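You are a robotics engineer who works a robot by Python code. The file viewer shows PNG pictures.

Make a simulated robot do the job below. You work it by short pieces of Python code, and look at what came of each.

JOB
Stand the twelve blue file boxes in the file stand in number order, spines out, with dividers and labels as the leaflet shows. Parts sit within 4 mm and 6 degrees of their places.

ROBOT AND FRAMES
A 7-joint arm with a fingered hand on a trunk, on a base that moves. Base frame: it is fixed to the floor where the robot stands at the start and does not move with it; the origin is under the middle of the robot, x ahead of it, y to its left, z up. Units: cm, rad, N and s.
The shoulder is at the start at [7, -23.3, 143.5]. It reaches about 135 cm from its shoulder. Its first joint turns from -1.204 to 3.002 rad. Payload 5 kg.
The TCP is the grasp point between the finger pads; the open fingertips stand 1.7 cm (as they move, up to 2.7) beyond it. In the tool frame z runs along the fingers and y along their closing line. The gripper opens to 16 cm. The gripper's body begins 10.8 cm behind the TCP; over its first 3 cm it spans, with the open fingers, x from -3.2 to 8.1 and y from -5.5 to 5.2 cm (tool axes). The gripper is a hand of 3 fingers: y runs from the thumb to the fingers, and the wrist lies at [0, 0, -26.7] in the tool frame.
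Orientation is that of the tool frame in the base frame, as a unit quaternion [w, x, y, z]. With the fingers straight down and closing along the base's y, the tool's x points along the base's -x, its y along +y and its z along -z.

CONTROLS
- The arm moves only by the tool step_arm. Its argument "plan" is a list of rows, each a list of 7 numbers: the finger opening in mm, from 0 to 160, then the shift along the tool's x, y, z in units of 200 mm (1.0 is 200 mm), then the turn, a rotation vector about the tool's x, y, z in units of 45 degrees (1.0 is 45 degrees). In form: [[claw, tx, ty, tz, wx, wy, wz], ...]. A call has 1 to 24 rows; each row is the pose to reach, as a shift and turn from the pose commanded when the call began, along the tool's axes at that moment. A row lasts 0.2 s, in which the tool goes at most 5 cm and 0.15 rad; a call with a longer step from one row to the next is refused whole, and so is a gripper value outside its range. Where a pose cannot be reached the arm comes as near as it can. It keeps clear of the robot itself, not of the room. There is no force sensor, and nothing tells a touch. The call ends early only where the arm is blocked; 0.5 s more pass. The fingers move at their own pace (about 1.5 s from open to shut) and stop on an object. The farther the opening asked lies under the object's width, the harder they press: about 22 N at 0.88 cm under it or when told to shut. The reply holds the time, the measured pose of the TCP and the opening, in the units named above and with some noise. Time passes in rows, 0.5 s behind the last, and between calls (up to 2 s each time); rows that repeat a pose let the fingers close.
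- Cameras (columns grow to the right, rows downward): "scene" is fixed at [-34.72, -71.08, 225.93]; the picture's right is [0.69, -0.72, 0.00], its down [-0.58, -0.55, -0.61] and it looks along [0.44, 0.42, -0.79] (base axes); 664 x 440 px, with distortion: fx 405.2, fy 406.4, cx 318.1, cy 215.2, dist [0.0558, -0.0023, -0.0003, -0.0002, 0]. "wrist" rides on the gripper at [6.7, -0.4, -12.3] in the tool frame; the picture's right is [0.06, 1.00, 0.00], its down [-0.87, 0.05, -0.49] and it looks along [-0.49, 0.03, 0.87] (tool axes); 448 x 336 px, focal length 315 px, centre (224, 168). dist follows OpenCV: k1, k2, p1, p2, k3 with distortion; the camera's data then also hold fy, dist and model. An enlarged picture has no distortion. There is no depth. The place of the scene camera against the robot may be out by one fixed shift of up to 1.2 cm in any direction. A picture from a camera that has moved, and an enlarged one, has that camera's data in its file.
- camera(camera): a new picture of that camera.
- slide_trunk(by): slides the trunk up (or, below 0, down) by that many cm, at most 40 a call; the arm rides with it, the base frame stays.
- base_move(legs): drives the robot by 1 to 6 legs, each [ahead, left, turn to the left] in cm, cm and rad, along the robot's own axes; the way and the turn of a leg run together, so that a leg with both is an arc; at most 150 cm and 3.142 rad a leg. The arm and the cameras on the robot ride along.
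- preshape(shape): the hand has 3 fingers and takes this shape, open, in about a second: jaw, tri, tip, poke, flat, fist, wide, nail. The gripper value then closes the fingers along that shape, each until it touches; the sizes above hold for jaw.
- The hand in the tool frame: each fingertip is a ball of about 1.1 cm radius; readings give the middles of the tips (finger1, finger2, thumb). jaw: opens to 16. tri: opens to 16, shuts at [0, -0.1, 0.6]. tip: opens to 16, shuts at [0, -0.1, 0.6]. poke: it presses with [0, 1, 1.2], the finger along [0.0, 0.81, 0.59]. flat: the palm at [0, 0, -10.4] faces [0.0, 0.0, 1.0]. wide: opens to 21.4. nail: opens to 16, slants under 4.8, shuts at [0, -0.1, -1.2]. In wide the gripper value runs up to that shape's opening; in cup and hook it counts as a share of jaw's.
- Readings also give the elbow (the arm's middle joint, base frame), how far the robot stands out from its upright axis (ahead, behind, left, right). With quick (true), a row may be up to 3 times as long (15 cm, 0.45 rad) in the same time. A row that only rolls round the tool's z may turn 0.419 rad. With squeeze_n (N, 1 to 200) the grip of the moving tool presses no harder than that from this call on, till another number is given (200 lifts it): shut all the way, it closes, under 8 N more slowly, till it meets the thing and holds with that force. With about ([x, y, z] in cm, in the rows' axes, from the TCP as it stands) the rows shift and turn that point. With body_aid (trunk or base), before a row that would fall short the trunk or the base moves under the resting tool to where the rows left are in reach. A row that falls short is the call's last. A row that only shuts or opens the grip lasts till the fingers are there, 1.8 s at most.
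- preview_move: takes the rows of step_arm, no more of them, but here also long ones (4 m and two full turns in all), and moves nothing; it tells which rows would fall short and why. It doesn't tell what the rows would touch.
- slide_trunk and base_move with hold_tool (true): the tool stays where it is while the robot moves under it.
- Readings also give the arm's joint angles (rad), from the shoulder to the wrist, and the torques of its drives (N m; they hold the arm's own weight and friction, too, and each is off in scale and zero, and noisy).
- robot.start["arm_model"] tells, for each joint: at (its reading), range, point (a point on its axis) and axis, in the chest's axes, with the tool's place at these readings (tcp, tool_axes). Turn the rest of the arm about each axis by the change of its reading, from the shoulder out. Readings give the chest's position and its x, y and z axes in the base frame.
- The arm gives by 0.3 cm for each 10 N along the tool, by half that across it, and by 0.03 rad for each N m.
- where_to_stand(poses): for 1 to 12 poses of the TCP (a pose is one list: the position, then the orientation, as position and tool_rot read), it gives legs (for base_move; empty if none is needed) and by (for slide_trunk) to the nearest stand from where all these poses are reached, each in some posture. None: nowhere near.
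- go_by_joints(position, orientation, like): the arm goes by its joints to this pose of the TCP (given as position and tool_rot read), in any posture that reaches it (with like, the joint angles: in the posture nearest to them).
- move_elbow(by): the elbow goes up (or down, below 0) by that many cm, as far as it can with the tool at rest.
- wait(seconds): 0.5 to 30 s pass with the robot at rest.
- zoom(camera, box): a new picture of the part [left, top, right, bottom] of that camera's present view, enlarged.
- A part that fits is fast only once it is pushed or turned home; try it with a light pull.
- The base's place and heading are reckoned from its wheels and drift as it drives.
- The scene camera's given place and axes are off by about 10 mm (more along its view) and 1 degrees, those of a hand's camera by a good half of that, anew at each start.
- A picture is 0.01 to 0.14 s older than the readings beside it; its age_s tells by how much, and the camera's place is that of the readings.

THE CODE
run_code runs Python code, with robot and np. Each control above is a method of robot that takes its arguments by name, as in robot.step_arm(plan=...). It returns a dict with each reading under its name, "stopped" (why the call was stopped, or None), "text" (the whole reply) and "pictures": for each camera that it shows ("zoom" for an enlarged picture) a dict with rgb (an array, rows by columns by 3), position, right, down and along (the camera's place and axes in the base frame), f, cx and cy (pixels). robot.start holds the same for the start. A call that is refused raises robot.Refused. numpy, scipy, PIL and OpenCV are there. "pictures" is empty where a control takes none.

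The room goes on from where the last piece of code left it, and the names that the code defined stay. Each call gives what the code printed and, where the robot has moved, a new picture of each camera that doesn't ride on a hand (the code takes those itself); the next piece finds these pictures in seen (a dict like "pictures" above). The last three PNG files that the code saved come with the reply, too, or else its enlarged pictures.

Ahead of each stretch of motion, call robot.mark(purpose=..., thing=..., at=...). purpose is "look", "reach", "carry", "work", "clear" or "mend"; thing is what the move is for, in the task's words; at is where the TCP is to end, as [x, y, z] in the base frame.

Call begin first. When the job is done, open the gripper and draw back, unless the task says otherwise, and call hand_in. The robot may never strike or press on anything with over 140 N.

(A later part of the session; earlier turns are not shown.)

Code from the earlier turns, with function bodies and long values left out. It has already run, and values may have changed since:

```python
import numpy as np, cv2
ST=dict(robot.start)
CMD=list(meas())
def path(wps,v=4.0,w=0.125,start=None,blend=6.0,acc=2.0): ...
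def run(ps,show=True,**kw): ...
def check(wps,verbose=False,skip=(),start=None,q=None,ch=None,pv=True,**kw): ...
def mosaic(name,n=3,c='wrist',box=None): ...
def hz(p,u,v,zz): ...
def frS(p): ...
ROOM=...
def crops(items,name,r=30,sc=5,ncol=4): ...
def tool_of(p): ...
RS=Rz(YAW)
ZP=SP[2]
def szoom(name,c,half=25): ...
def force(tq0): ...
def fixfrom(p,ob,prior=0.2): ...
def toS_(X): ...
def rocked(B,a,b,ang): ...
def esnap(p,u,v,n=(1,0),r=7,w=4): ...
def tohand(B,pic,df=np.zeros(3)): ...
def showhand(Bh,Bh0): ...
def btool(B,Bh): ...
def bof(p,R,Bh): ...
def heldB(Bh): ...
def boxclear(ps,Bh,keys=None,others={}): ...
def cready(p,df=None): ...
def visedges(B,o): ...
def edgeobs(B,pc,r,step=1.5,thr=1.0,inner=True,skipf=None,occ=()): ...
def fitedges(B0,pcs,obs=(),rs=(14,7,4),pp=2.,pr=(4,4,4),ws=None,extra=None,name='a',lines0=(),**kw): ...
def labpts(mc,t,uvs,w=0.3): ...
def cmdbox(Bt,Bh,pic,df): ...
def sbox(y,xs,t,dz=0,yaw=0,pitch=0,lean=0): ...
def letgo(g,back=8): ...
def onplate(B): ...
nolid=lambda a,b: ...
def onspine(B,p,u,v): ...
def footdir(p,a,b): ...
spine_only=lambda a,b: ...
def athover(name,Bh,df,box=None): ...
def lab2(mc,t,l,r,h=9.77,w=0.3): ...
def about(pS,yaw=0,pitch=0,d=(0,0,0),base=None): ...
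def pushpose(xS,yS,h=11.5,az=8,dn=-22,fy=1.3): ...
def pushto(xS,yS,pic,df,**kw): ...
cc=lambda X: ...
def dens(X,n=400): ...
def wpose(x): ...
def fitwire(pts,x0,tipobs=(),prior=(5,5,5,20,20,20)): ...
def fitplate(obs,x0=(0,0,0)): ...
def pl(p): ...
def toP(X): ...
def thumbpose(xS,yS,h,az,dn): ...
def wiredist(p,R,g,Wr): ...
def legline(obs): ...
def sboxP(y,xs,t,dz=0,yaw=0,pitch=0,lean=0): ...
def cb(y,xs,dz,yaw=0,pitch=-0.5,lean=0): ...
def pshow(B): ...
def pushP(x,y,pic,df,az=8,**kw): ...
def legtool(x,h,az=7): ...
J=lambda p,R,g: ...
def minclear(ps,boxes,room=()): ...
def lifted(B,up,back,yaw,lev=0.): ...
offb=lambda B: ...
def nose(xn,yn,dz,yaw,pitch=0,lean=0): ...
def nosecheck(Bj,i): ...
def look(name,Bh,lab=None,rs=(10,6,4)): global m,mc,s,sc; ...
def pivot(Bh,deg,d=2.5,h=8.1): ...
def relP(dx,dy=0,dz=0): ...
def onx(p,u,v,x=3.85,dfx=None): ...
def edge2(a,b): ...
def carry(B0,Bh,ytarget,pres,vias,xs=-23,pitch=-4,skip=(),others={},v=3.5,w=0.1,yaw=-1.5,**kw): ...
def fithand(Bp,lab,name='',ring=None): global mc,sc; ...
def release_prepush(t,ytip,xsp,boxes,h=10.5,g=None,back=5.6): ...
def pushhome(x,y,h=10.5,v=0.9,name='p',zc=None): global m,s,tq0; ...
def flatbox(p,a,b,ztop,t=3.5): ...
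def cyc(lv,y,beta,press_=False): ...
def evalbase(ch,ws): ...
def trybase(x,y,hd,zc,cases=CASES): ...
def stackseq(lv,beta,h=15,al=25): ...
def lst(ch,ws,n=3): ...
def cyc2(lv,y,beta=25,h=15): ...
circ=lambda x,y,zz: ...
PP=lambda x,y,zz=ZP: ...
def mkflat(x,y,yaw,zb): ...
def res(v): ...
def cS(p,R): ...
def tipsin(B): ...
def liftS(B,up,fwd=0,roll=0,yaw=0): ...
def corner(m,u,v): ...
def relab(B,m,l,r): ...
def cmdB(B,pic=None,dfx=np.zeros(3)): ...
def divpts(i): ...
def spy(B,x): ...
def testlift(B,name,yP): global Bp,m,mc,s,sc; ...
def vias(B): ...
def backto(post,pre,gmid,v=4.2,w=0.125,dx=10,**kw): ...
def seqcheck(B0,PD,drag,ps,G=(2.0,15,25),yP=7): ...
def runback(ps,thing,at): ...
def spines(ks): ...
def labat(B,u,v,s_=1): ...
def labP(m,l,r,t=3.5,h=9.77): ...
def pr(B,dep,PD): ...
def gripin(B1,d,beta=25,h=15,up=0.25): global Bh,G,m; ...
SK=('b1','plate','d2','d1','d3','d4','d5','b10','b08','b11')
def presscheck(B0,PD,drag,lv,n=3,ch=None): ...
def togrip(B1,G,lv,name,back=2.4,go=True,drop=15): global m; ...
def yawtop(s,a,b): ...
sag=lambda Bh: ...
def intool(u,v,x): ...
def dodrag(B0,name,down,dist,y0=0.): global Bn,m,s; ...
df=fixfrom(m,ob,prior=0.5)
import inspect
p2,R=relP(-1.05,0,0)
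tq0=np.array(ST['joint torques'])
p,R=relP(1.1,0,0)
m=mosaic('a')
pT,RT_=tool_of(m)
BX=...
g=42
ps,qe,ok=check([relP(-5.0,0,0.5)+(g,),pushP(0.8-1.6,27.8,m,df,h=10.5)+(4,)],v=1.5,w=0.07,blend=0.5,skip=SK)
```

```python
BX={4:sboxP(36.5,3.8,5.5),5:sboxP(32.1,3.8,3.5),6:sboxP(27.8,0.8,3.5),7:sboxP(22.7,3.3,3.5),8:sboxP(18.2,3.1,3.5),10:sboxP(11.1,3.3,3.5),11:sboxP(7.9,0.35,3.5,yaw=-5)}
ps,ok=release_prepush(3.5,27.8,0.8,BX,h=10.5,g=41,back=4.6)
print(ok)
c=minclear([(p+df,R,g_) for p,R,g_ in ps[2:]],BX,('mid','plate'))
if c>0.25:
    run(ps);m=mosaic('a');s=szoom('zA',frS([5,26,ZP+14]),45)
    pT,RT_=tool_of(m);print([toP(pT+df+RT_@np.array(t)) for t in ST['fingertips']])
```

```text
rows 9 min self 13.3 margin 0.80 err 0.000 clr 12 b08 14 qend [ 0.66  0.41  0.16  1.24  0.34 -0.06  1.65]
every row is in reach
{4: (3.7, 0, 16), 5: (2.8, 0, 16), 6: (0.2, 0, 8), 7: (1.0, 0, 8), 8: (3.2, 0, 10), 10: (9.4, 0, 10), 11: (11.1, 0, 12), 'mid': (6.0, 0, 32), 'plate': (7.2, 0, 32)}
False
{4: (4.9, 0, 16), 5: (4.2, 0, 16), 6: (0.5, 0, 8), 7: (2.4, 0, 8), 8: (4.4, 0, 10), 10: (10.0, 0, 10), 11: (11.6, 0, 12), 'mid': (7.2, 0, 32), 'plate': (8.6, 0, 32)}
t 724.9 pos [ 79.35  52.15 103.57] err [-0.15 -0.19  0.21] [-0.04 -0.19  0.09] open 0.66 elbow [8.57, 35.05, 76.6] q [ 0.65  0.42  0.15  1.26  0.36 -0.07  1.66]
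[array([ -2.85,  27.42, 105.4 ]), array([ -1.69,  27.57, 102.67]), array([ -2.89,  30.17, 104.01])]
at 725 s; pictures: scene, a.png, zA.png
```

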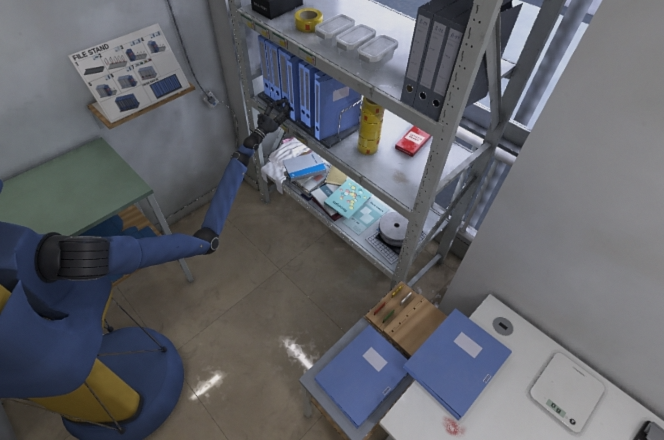

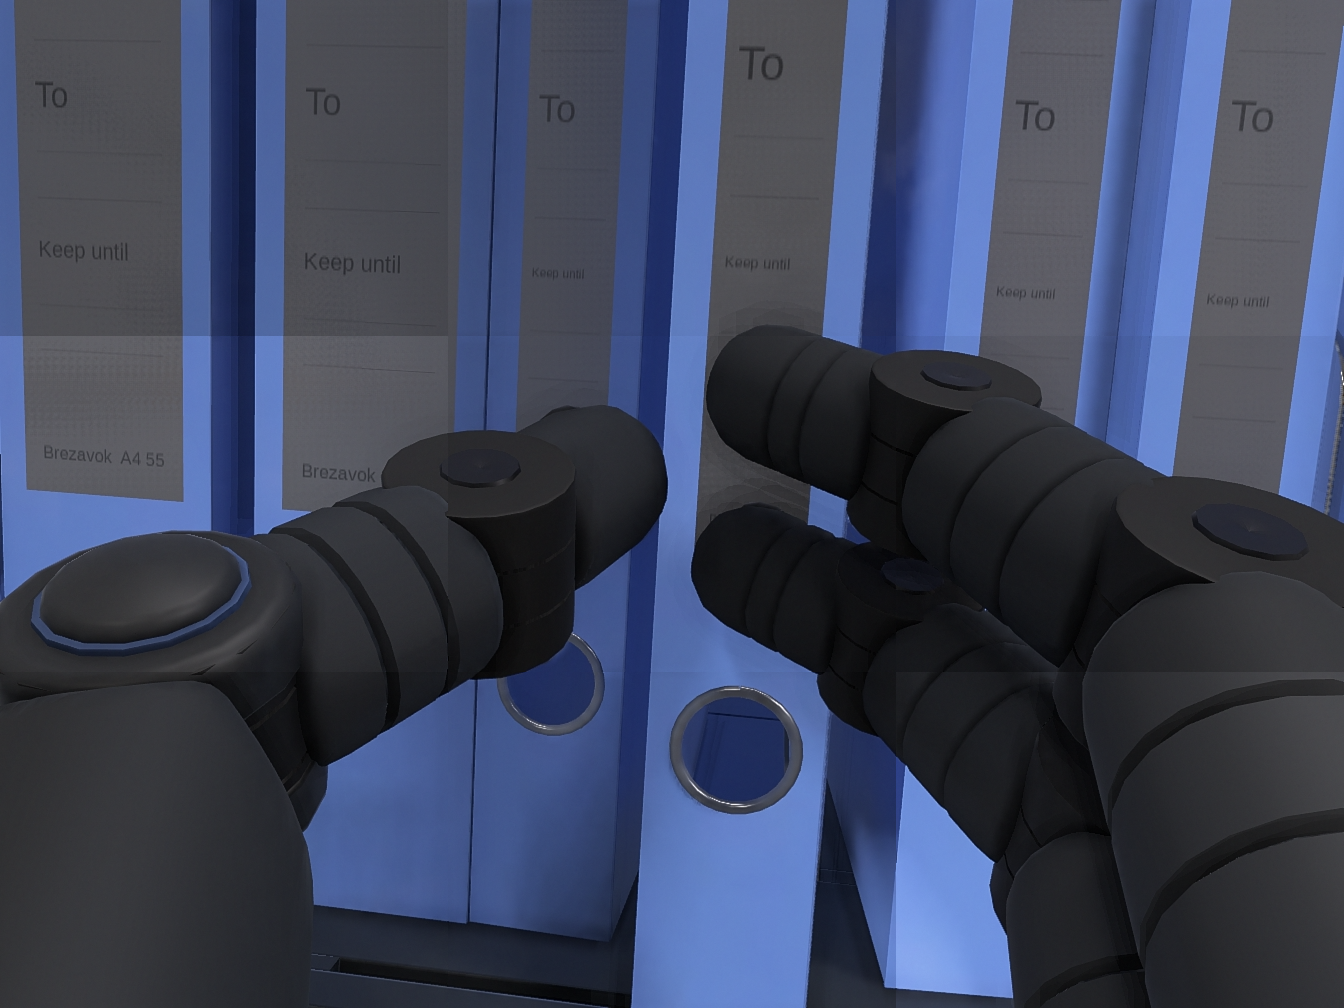

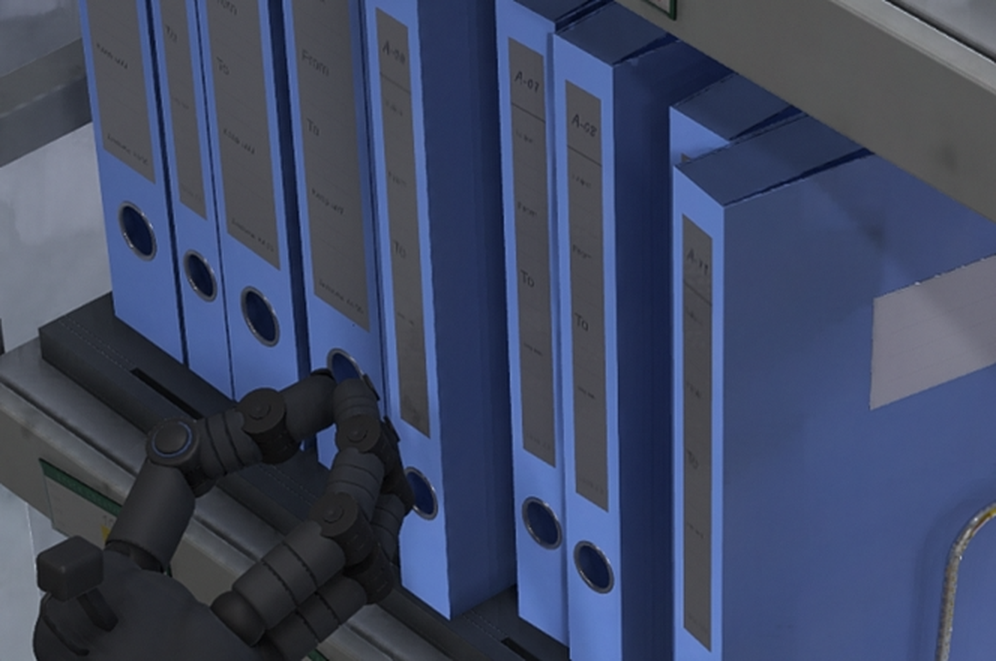

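```python
mc=cready(m,df)
print('A06 edges',onx(m,638,900,0.8),onx(m,812,900,0.8))
pushhome(2.9,27.75,name='a')
```

```text
A06 edges [29.48 95.07] [26.03 95.51]
rows 7 min self 13.5 margin 0.82 err 0.000 clr 10 mid 14 qend [ 0.72  0.43  0.15  1.11  0.33 -0.01  1.68]
every row is in reach
t 727.6 pos [ 83.06  51.94 103.31] err [-0.02 -0.15  0.1 ] [-0.3   0.05  0.06] open 0.41 elbow [10.63, 36.05, 79.02] q [ 0.71  0.43  0.15  1.15  0.33 -0.02  1.66]
[2.1  0.26 0.82] [[1.54, 1.13, 0.63], [-1.5, 1.32, 0.65], [-0.03, -1.47, 0.38]]
tip [  1.97  27.91 102.36]
at 728 s; pictures: scene, a.png, zA.png
```

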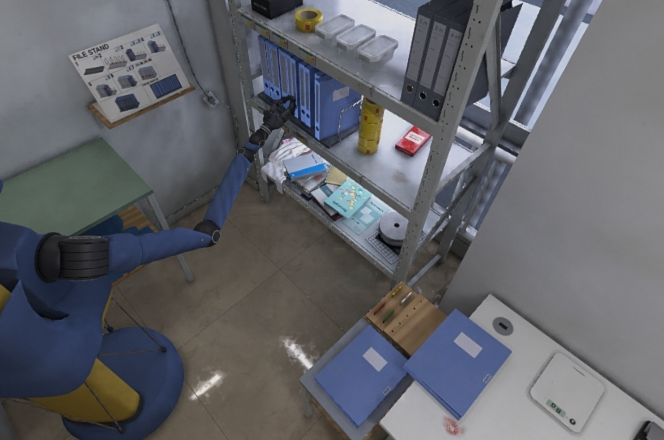

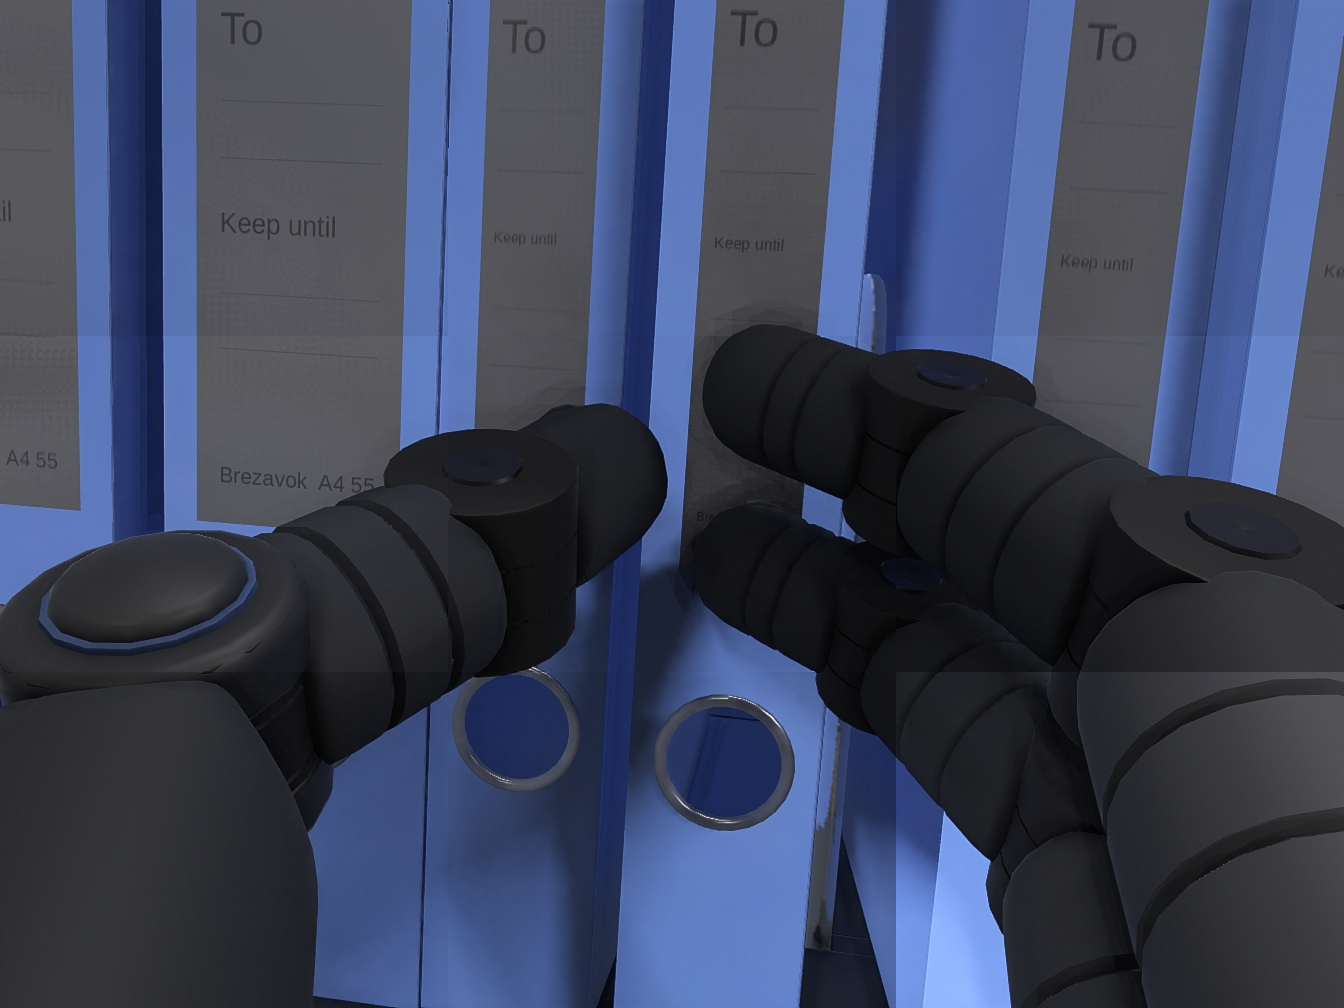

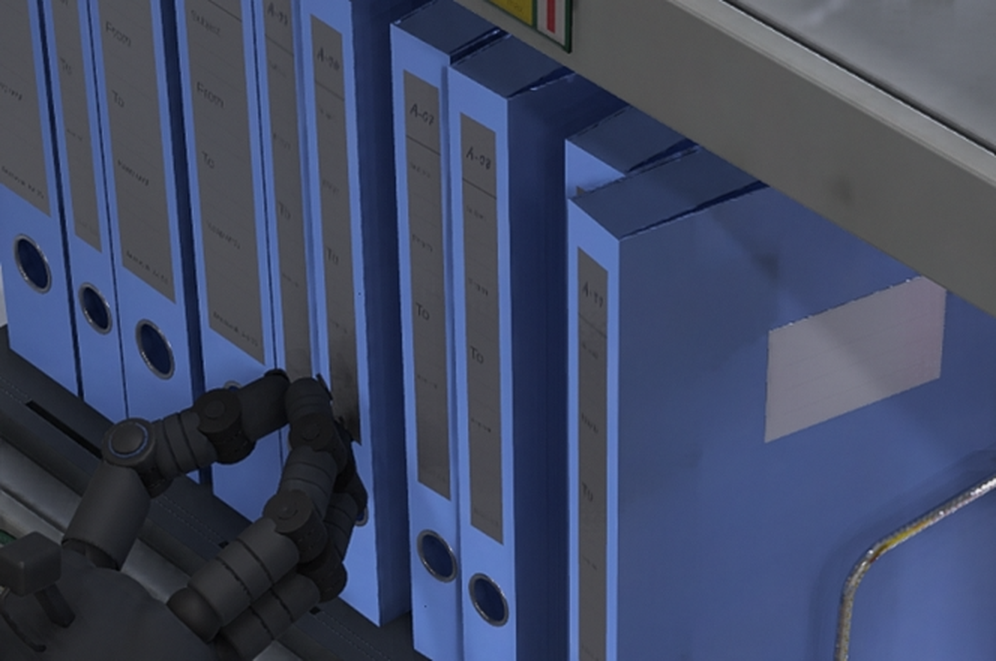

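```python
print('A06 edges',onx(m,622,900,3.07),onx(m,810,900,3.07))
pushhome(3.8,27.65,name='a')
```

```text
A06 edges [29.92 95.5 ] [26.46 95.96]
rows 3 min self 14.0 margin 0.83 err 0.000 clr 9 mid 14 qend [0.74 0.43 0.15 1.08 0.33 0.01 1.68]
every row is in reach
t 728.7 pos [ 83.86  51.64 103.53] err [-0.01 -0.06  0.17] [-0.31 -0.18 -0.17] open 0.4 elbow [11.36, 36.72, 79.61] q [ 0.73  0.43  0.15  1.12  0.33 -0.01  1.66]
[4.59 0.9  0.42] [[1.54, 1.13, 0.63], [-1.5, 1.11, 0.57], [-0.03, -1.47, 0.38]]
tip [  2.47  27.64 102.51]
at 729 s; pictures: scene, a.png, zA.png
```

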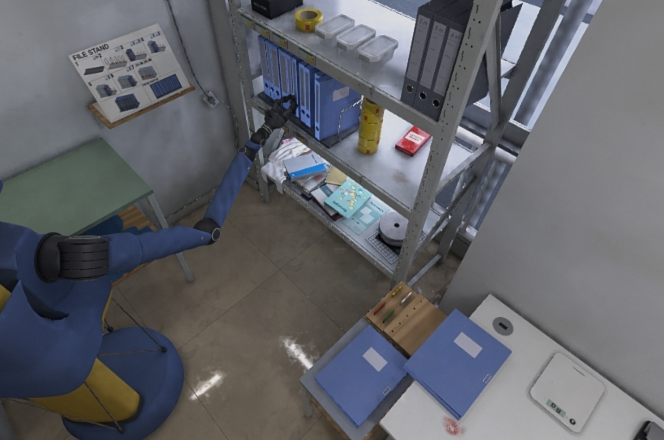

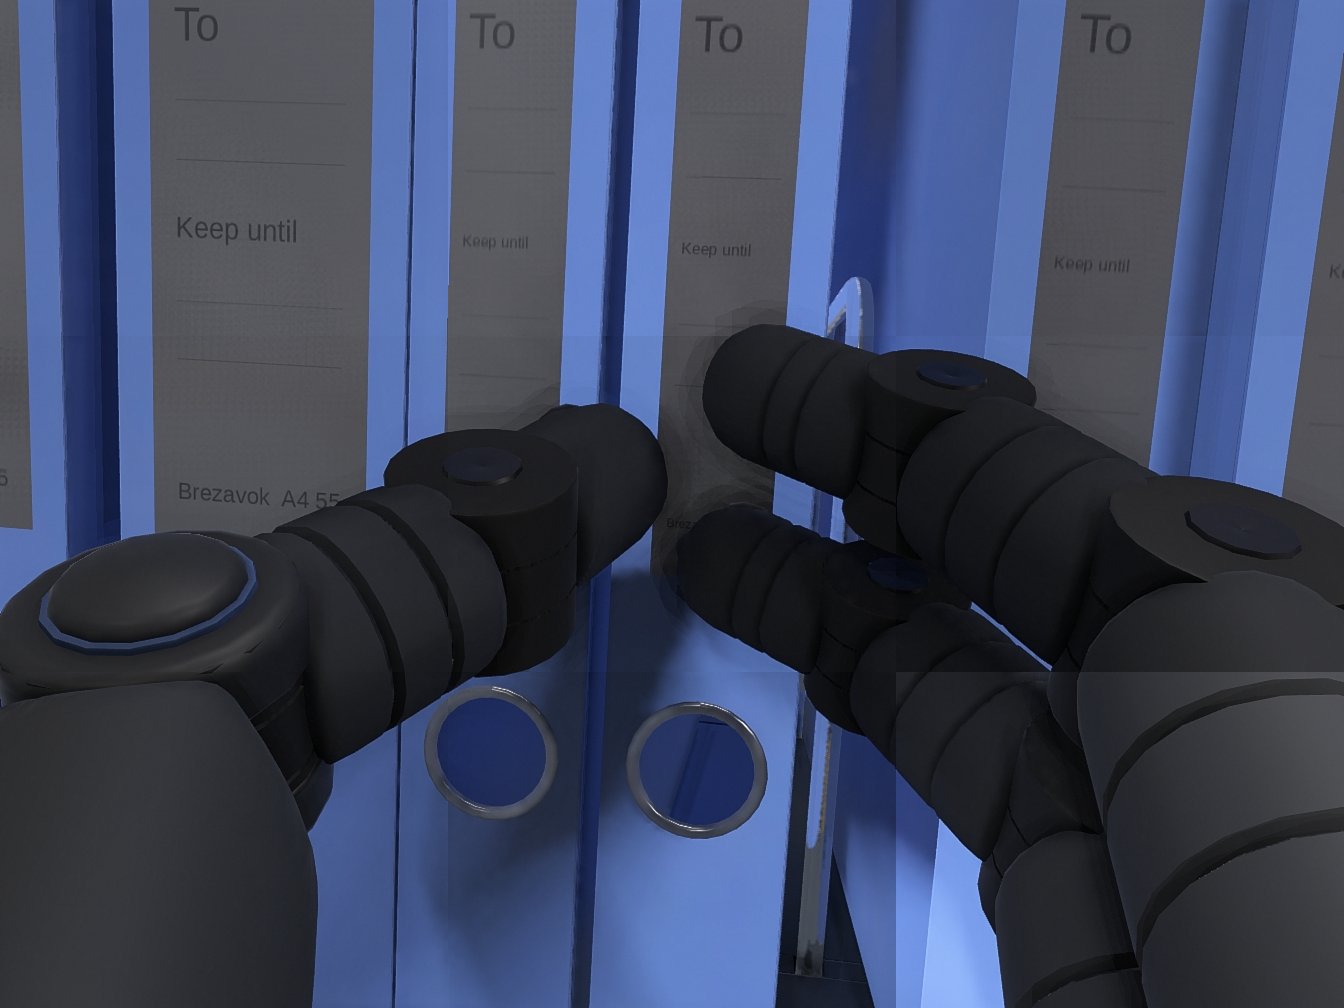

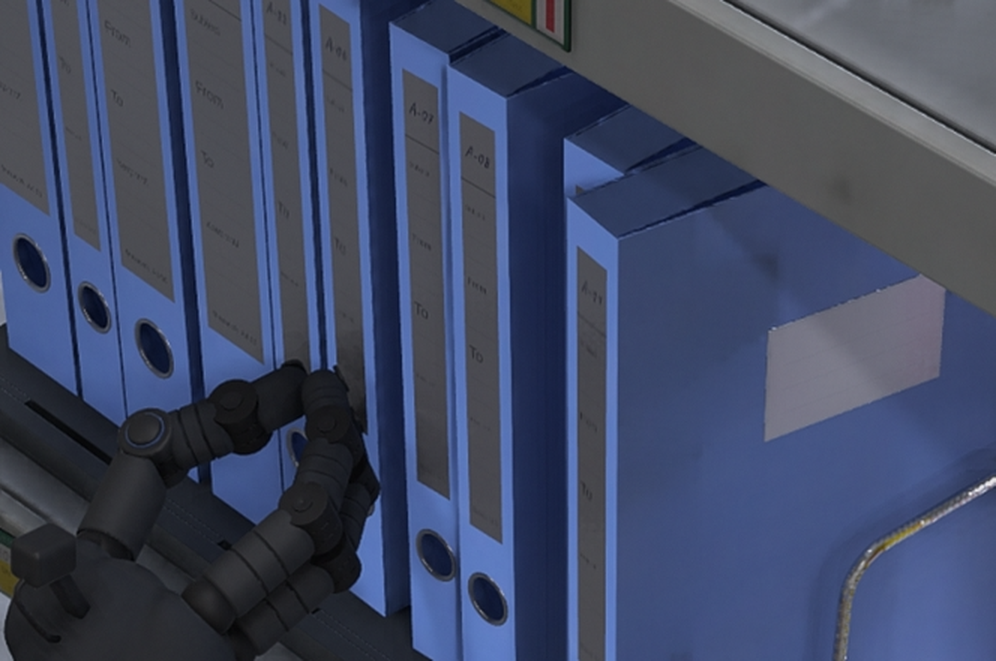

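```python
print('d3 foot',toP(hz(m,809,975,ZP-df[2])+df))
for nm,x,pts in[('03 right',3.8,[(60,300)]),('04',3.8,[(116,300),(408,300)]),('05',3.8,[(412,300),(602,300),(398,900),(578,900)]),('06',3.75,[(627,300),(828,300),(594,900),(786,900)]),('07',3.3,[(987,300),(1206,300)]),('08',3.1,[(1279,300)])]:
    print(nm,[onx(m,u,v,x) for u,v in pts])
crops([(m,116,300),(m,408,300),(m,602,300),(m,627,300),(m,828,300),(m,987,300),(m,1206,300),(m,1279,300),(m,809,975),(m,578,900),(m,594,900),(m,786,900)],'c',r=30,sc=4)
```

```text
d3 foot [ 7.81 25.56 91.97]
03 right [array([ 40.58, 106.17])]
04 [array([ 39.47, 106.22]), array([ 33.94, 106.51])]
05 [array([ 33.87, 106.51]), array([ 30.46, 106.69]), array([33.86, 95.13]), array([30.34, 95.55])]
06 [array([ 30.01, 106.71]), array([ 26.58, 106.88]), array([30.03, 95.62]), array([26.47, 96.05])]
07 [array([ 24.07, 106.97]), array([ 20.7 , 107.15])]
08 [array([ 19.71, 107.18])]
at 729 s; pictures: c.png
```

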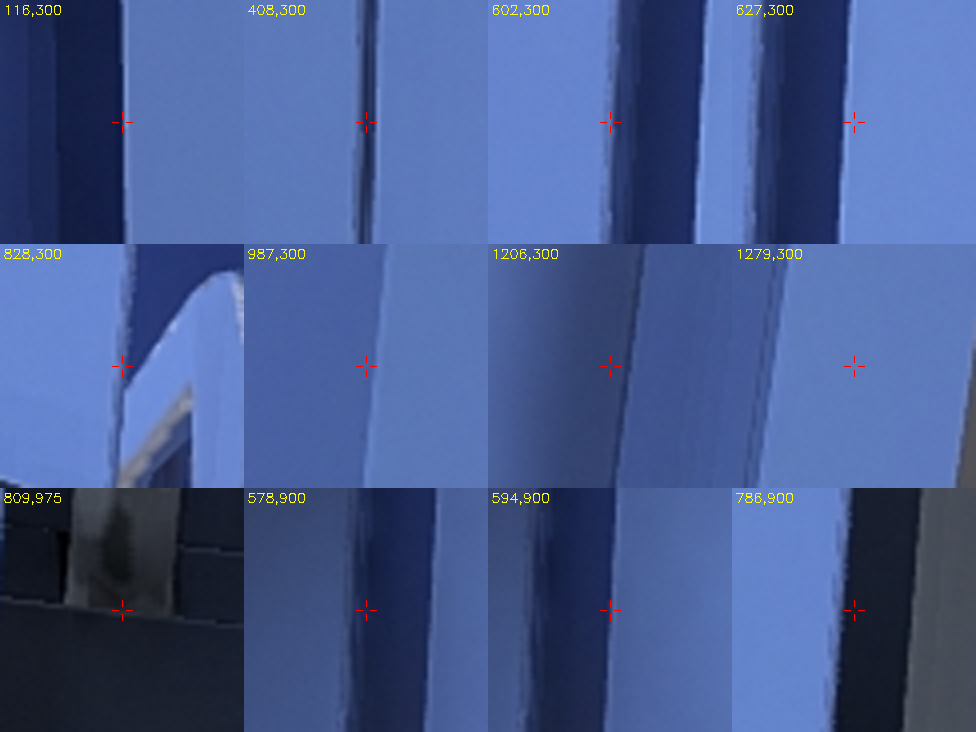

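```python
BX={3:sboxP(43.2,3.8,5.5),4:sboxP(36.65,3.8,5.5),5:sboxP(32.1,3.8,3.5),6:sboxP(28.25,3.8,3.5),7:sboxP(22.35,3.3,3.5),8:sboxP(18.2,3.1,3.5),10:sboxP(11.1,3.3,3.5),11:sboxP(7.9,0.35,3.5,yaw=-5)}
w1=pushP(2.2,28.2,m,df,h=10.3);w2=pushP(1.6,36.7,m,df,h=2.6,dn=-26)
ps,qe,ok=check([w1+(4,),w2+(4,)],v=2.2,w=0.07,blend=0.6,skip=SK)
c=minclear([(p+df,R,g_) for p,R,g_ in ps[1:]],BX,('mid','plate'))
print(c)
robot.mark(purpose='reach',thing='file box A-04',at=list(map(float,w2[0])))
if ok and c>0.2:
    run(ps);m=mosaic('a');s=szoom('zA',frS([5,36,ZP+6]),36)
    pT,RT_=tool_of(m);print([toP(pT+df+RT_@np.array(t)) for t in ST['fingertips']])
```

```text
rows 8 min self 12.6 margin 0.73 err 0.000 clr 9 mid 14 qend [0.8  0.33 0.11 0.86 0.41 0.28 1.67]
every row is in reach
{3: (3.2, 6, 16), 4: (1.8, 3, 8), 5: (1.5, 1, 8), 6: (1.4, 0, 8), 7: (2.9, 0, 10), 8: (6.0, 0, 11), 10: (11.8, 0, 12), 11: (13.8, 0, 12), 'mid': (0.2, 6, 12), 'plate': (0.3, 6, 11)}
0.2
at 729 s; pictures: scene
```

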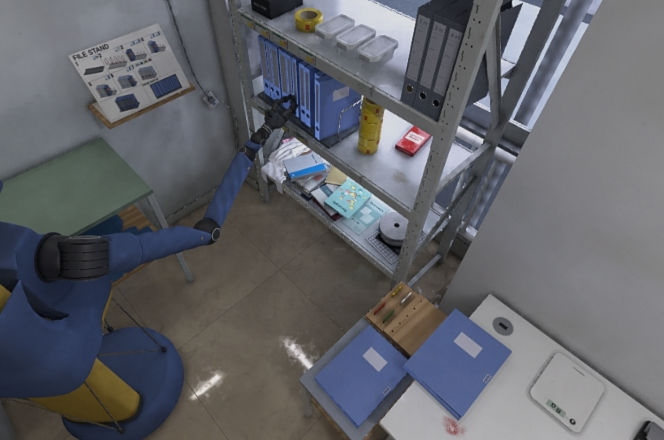

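```python
print(ROOM['mid'],ROOM['plate'])
X,r=J(w2[0]+df,w2[1],4)
for i in range(len(X)):print(i,toP(X[i]).round(1),r[i])
```

```text
([-2.2, -58, 83], [45, 66, 90.5]) ([0.2, -0.5, 90], [30, 57, 92])
0 [-0.6 36.7 97.2] 1.1
1 [-1.2 35.6 96.8] 1.15
2 [-1.8 34.5 96.4] 1.3
3 [-3.3 33.5 95.6] 1.3
4 [-4.8 32.4 94.8] 1.5
5 [-6.6 32.8 94. ] 1.45
6 [-8.5 33.2 93.1] 1.5
7 [-10.3  33.6  92.3] 1.8
8 [ 0.7 36.9 94.5] 1.1
9 [ 0.1 35.8 94.1] 1.15
10 [-0.5 34.7 93.7] 1.3
11 [-2.  33.7 92.9] 1.3
12 [-3.5 32.6 92.1] 1.5
13 [-5.3 33.  91.3] 1.45
14 [-7.2 33.4 90.4] 1.5
15 [-9.  33.8 89.6] 1.8
16 [-0.4 39.4 95.8] 1.1
17 [-1.3 40.2 95.4] 1.15
18 [-2.2 41.  95. ] 1.3
19 [-4.1 41.6 94.2] 1.3
20 [-5.9 42.3 93.4] 1.5
21 [-7.6 41.5 92.5] 1.45
22 [-9.3 40.7 91.6] 1.5
23 [-11.   40.   90.7] 1.8
24 [-13.1  38.7  89.6] 3.3
25 [-12.8  36.3  89.6] 3.3
26 [-12.4  34.   89.6] 3.3
27 [-15.8  35.9  88.1] 3.8
28 [-20.3  35.3  85.9] 4.2
29 [-24.7  34.7  83.7] 5.0
30 [-15.7  36.3  95.6] 1.8
31 [-15.1  36.   93.5] 1.2
32 [-10.2  36.7  85.6] 1.3
at 729 s; pictures: none, as the robot has not moved
```

```python
LOW=dict(h=2.5,dn=-8,az=12)
w1=pushP(2.2,28.2,m,df,h=10.3);w2=pushP(1.6,36.7,m,df,**LOW)
ps,qe,ok=check([w1+(4,),w2+(4,)],v=2.2,w=0.07,blend=0.6,skip=SK)
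c=minclear([(p+df,R,g_) for p,R,g_ in ps[1:]],BX,('mid','plate'))
w3=pushP(3.8,36.7,m,df,**LOW);minclear([(w3[0]+df,w3[1],4)],BX,('mid','plate'))
robot.mark(purpose='reach',thing='file box A-04',at=list(map(float,w2[0])))
if ok and c>0.6:
    run(ps);m=mosaic('a');s=szoom('zA',frS([5,36,ZP+6]),36)
    pT,RT_=tool_of(m);print([toP(pT+df+RT_@np.array(t)) for t in ST['fingertips']])
```

```text
rows 8 min self 12.9 margin 0.76 err 0.000 clr 9 mid 14 qend [ 0.75  0.36  0.13  1.09  0.29 -0.21  1.65]
every row is in reach
{3: (3.0, 6, 16), 4: (1.8, 3, 8), 5: (1.5, 1, 8), 6: (1.4, 0, 8), 7: (2.9, 0, 10), 8: (6.0, 0, 11), 10: (11.8, 0, 12), 11: (13.8, 0, 12), 'mid': (1.7, 6, 12), 'plate': (0.8, 6, 10)}
{3: (0.9, 0, 16), 4: (-0.2, 0, 8), 5: (1.0, 0, 10), 6: (3.7, 0, 11), 7: (7.9, 0, 12), 8: (11.6, 0, 12), 10: (18.4, 0, 12), 11: (21.1, 0, 4), 'mid': (1.4, 0, 13), 'plate': (0.3, 0, 12)}
t 730.9 pos [83.05 61.05 95.67] err [-0.13  0.02  0.12] [-0.17 -0.11  0.02] open 0.37 elbow [9.94, 40.45, 78.87] q [ 0.74  0.36  0.11  1.12  0.31 -0.23  1.65]
[array([ 0.12, 36.6 , 97.53]), array([ 0.66, 36.8 , 94.52]), array([-0.44, 39.37, 95.95])]
at 731 s; pictures: scene, a.png, zA.png
```

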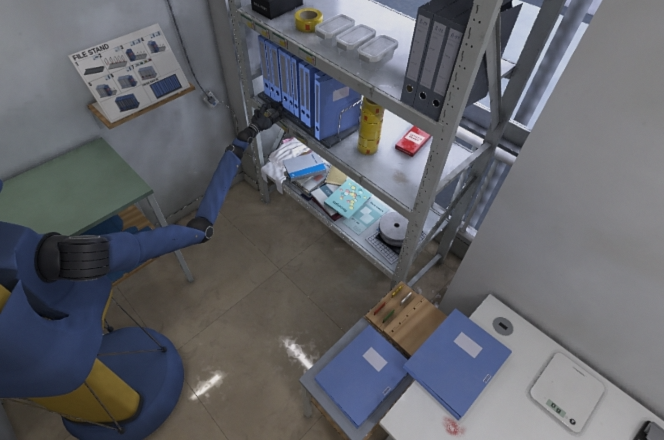

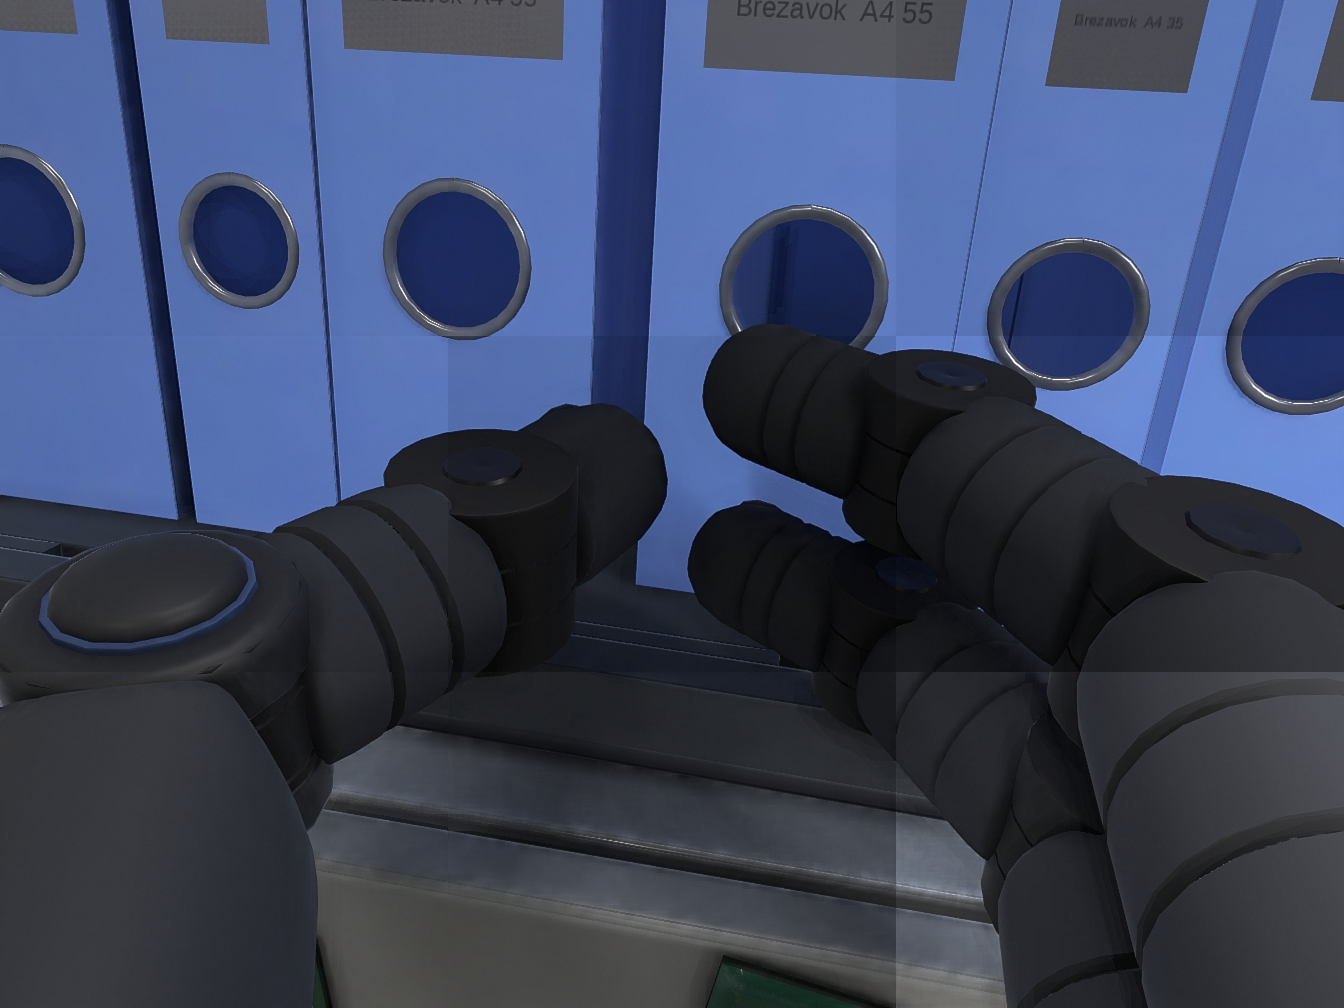

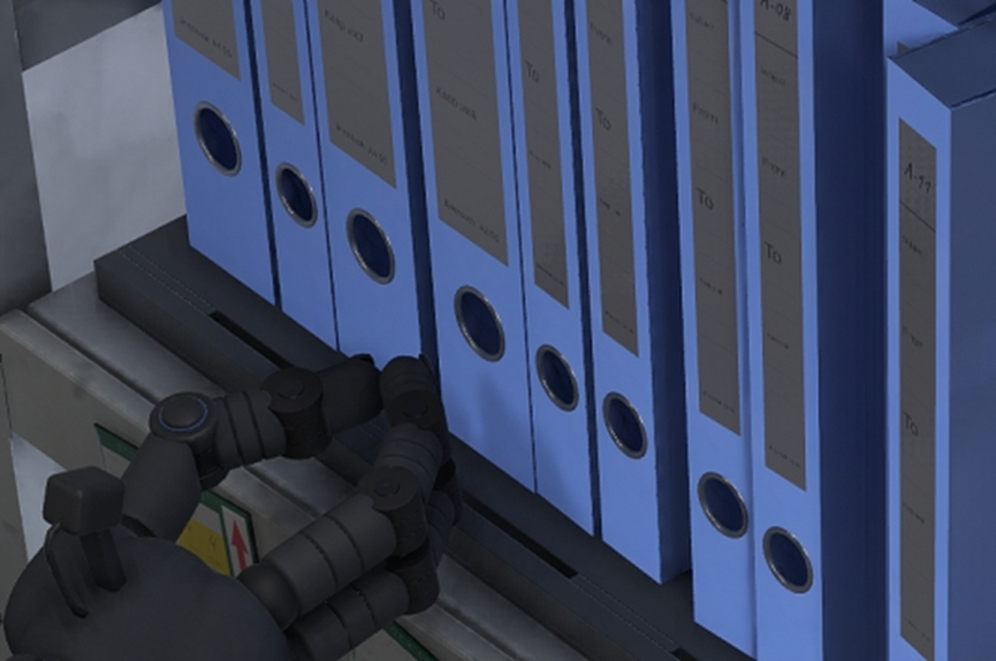

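```python
im=m['rgb'].astype(float);g=np.clip((im/255)**0.6*330,0,255).astype(np.uint8)
mg=dict(m,rgb=g)
crops([(mg,62,545),(mg,780,655),(m,637,584),(m,178,518),(m,196,523),(m,338,490),(m,592,390),(m,645,400),(m,956,335),(m,1150,440),(m,1168,440),(m,704,67)],'c',r=30,sc=5)
sg=dict(s,rgb=np.clip((s['rgb']/255.)**0.6*330,0,255).astype(np.uint8))
crops([(sg,214,314),(sg,575,573),(sg,190,245),(sg,276,305),(sg,283,310),(sg,338,350),(sg,535,490),(sg,594,536),(sg,601,538),(sg,662,582),(sg,695,622),(sg,678,651)],'d',r=20,sc=7)
```

```text
at 731 s; pictures: c.png, d.png
```

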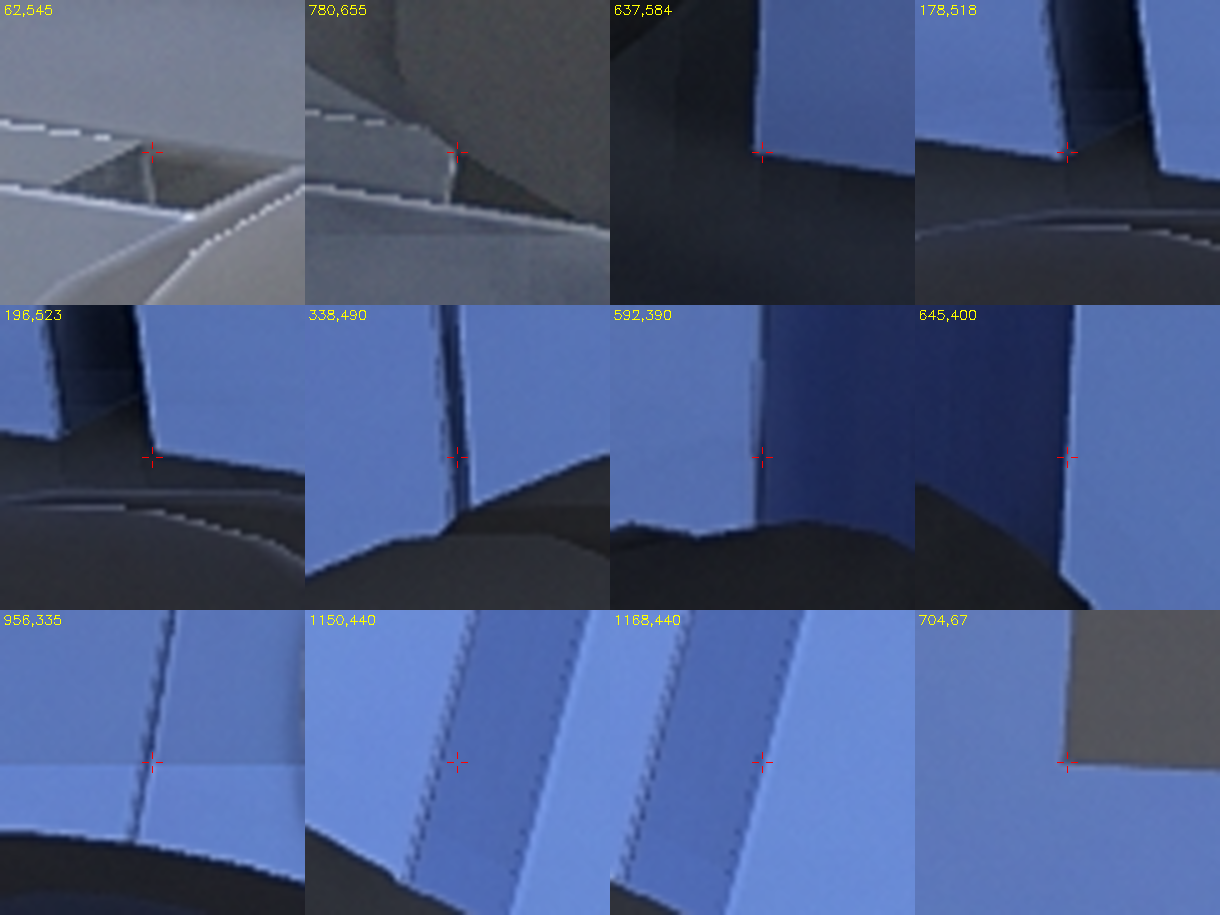

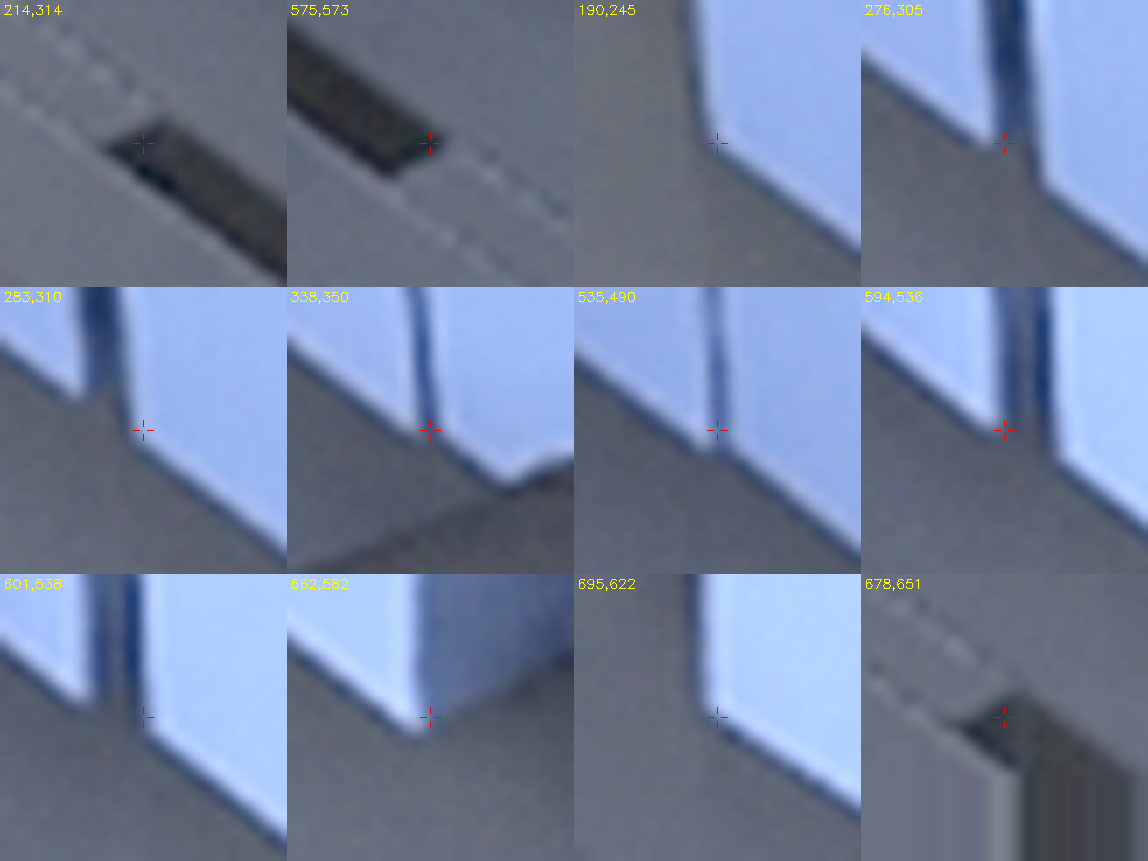

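```python
f=lambda u,v:toP(hz(m,u,v,ZP-df[2])+df)[:2].round(2)
print('wrist slot1 left',f(51,547),'(1.5,51.125)');print('slot2 left (near edge corner)',f(778,665))
print('04 left foot',f(635.5,584),'01 right',f(178,519.5),'02 left',f(196.5,522))
print([onx(m,u,v,3.8) for u,v in[(336,490),(340,490),(592,390),(645,400),(956,335),(1146,440),(1169,440)]])
fs=lambda u,v:toP(hz(cready(s),u,v,ZP))[:2].round(2)
for nm,u,v in[('slot1 L 51.125',212.5,312.5),('slot2 R 28.945',574,575),('slot3 L 23.075',675,649.5),('01L',188,245),('01R',275,306.5),('02L',281,311.5),('02R',337,352.5),('04R',534,494),('05R',594,538),('06L',601,541),('06R',661,585.5),('07L',693,622.5)]:print(nm,fs(u,v))
```

```text
wrist slot1 left [ 1.94 51.67] (1.5,51.125)
slot2 left (near edge corner) [ 1.77 36.25]
04 left foot [ 4.19 39.51] 01 right [ 4.06 50.27] 02 left [ 4.07 49.8 ]
[array([46.1 , 93.36]), array([46.  , 93.37]), array([40.5, 96.2]), array([39.44, 96.12]), array([33.9 , 97.95]), array([30.38, 96.44]), array([30.01, 96.49])]
slot1 L 51.125 [11.55 52.19]
slot2 R 28.945 [10.39 29.13]
slot3 L 23.075 [10.04 23.04]
01L [13.86 56.54]
01R [13.62 50.73]
02L [13.57 50.3 ]
02R [13.35 46.57]
04R [12.73 34.05]
05R [12.51 30.32]
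06L [12.57 29.99]
06R [12.34 26.31]
07L [11.65 23.77]
at 731 s; pictures: none, as the robot has not moved
```

```python
fs=lambda u,v:toP(hz(s,u,v,ZP))[:2].round(2)
for nm,u,v in[('slot1 L 51.125',212.5,312.5),('slot2 R 28.945',574,575),('slot3 L 23.075',675,649.5),('01L',188,245),('01R',275,306.5),('02L',281,311.5),('02R',337,352.5),('04R',534,494),('05R',594,538),('06L',601,541),('06R',661,585.5),('07L',693,622.5)]:print(nm,fs(u,v))
```

```text
slot1 L 51.125 [ 1.49 51.04]
slot2 R 28.945 [ 1.56 28.95]
slot3 L 23.075 [ 1.53 23.08]
01L [ 3.5  55.24]
01R [ 3.56 49.7 ]
02L [ 3.53 49.28]
02R [ 3.51 45.72]
04R [ 3.56 33.72]
05R [ 3.54 30.14]
06L [ 3.62 29.82]
06R [ 3.57 26.28]
07L [ 3.05 23.82]
at 731 s; pictures: none, as the robot has not moved
```

```python
print(labP(m,(704,67),(955,80),t=5.5),labP(m,(1046,86),(1187,93)),labP(m,(344,48),(562,59),t=5.5))
ob=[(PP(1.5,51.125,ZP),51,547),(PP(1.25,36.1,ZP),778,665),(PP(3.6,39.22,ZP),635.5,584),(PP(3.6,49.78,ZP),178,519.5)]
for t,y,l,r in[(5.5,36.47,(704,67),(955,80)),(3.5,31.9,(1046,86),(1187,93)),(5.5,43.0,(344,48),(562,59))]:
    ob+=[(PP(3.6,y+t/2-0.68,ZP+9.77),*corner(m,*l)),(PP(3.6,y-t/2+0.68,ZP+9.77),*corner(m,*r))]
df2=fixfrom(m,ob);print(RS.T@df)
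pT,RT_=tool_of(m);print([toP(pT+df2+RT_@np.array(t)) for t in ST['fingertips']])
```

```text
(array([ 3.76, 36.69,  0.27]), array([-0. , -0.5,  0. ,  0.7,  1.8])) (array([ 3.84, 32.14,  0.3 ]), array([-0.1, -0.4,  0.1,  0.6,  2. ])) (array([ 3.95, 43.35,  0.25]), array([-0. , -0.7,  0. ,  0.9,  1.7]))
fix [-0.2  -0.5  -0.04] [-1.3 -2.9 -4.9 -1.3 -1.6 -0.6 -1.3 -3.1 -0.7  0.3  0.   1.6  2.1  2.1  3.3  3.2 -0.1 -1.6  3.2  0.2]
[-0.08 -0.28  0.21]
[array([ 0.01, 36.38, 97.28]), array([ 0.55, 36.58, 94.27]), array([-0.55, 39.15, 95.7 ])]
at 731 s; pictures: none, as the robot has not moved
```

```python
tq0=np.array(ST['joint torques'])
p,R=relP(2.22,0,0.5);robot.mark(purpose='work',thing='file box A-04',at=list(map(float,p)))
run(path([(p,R,4.)],v=0.8),show=False);print(force(tq0),ST['fingertips'])
m=mosaic('a');s0=szoom('zA',frS([5,36,ZP+6]),36)
pT,RT_=tool_of(m);print([toP(pT+df2+RT_@np.array(t)) for t in ST['fingertips']])
```

```text
[4.94 1.1  1.76] [[1.55, 1.35, 0.57], [-1.47, 0.96, 0.48], [-0.03, -1.47, 0.38]]
[array([ 2.18, 36.35, 97.7 ]), array([ 2.43, 36.81, 94.7 ]), array([ 1.63, 39.12, 96.12])]
at 732 s; pictures: scene, a.png, zA.png
```

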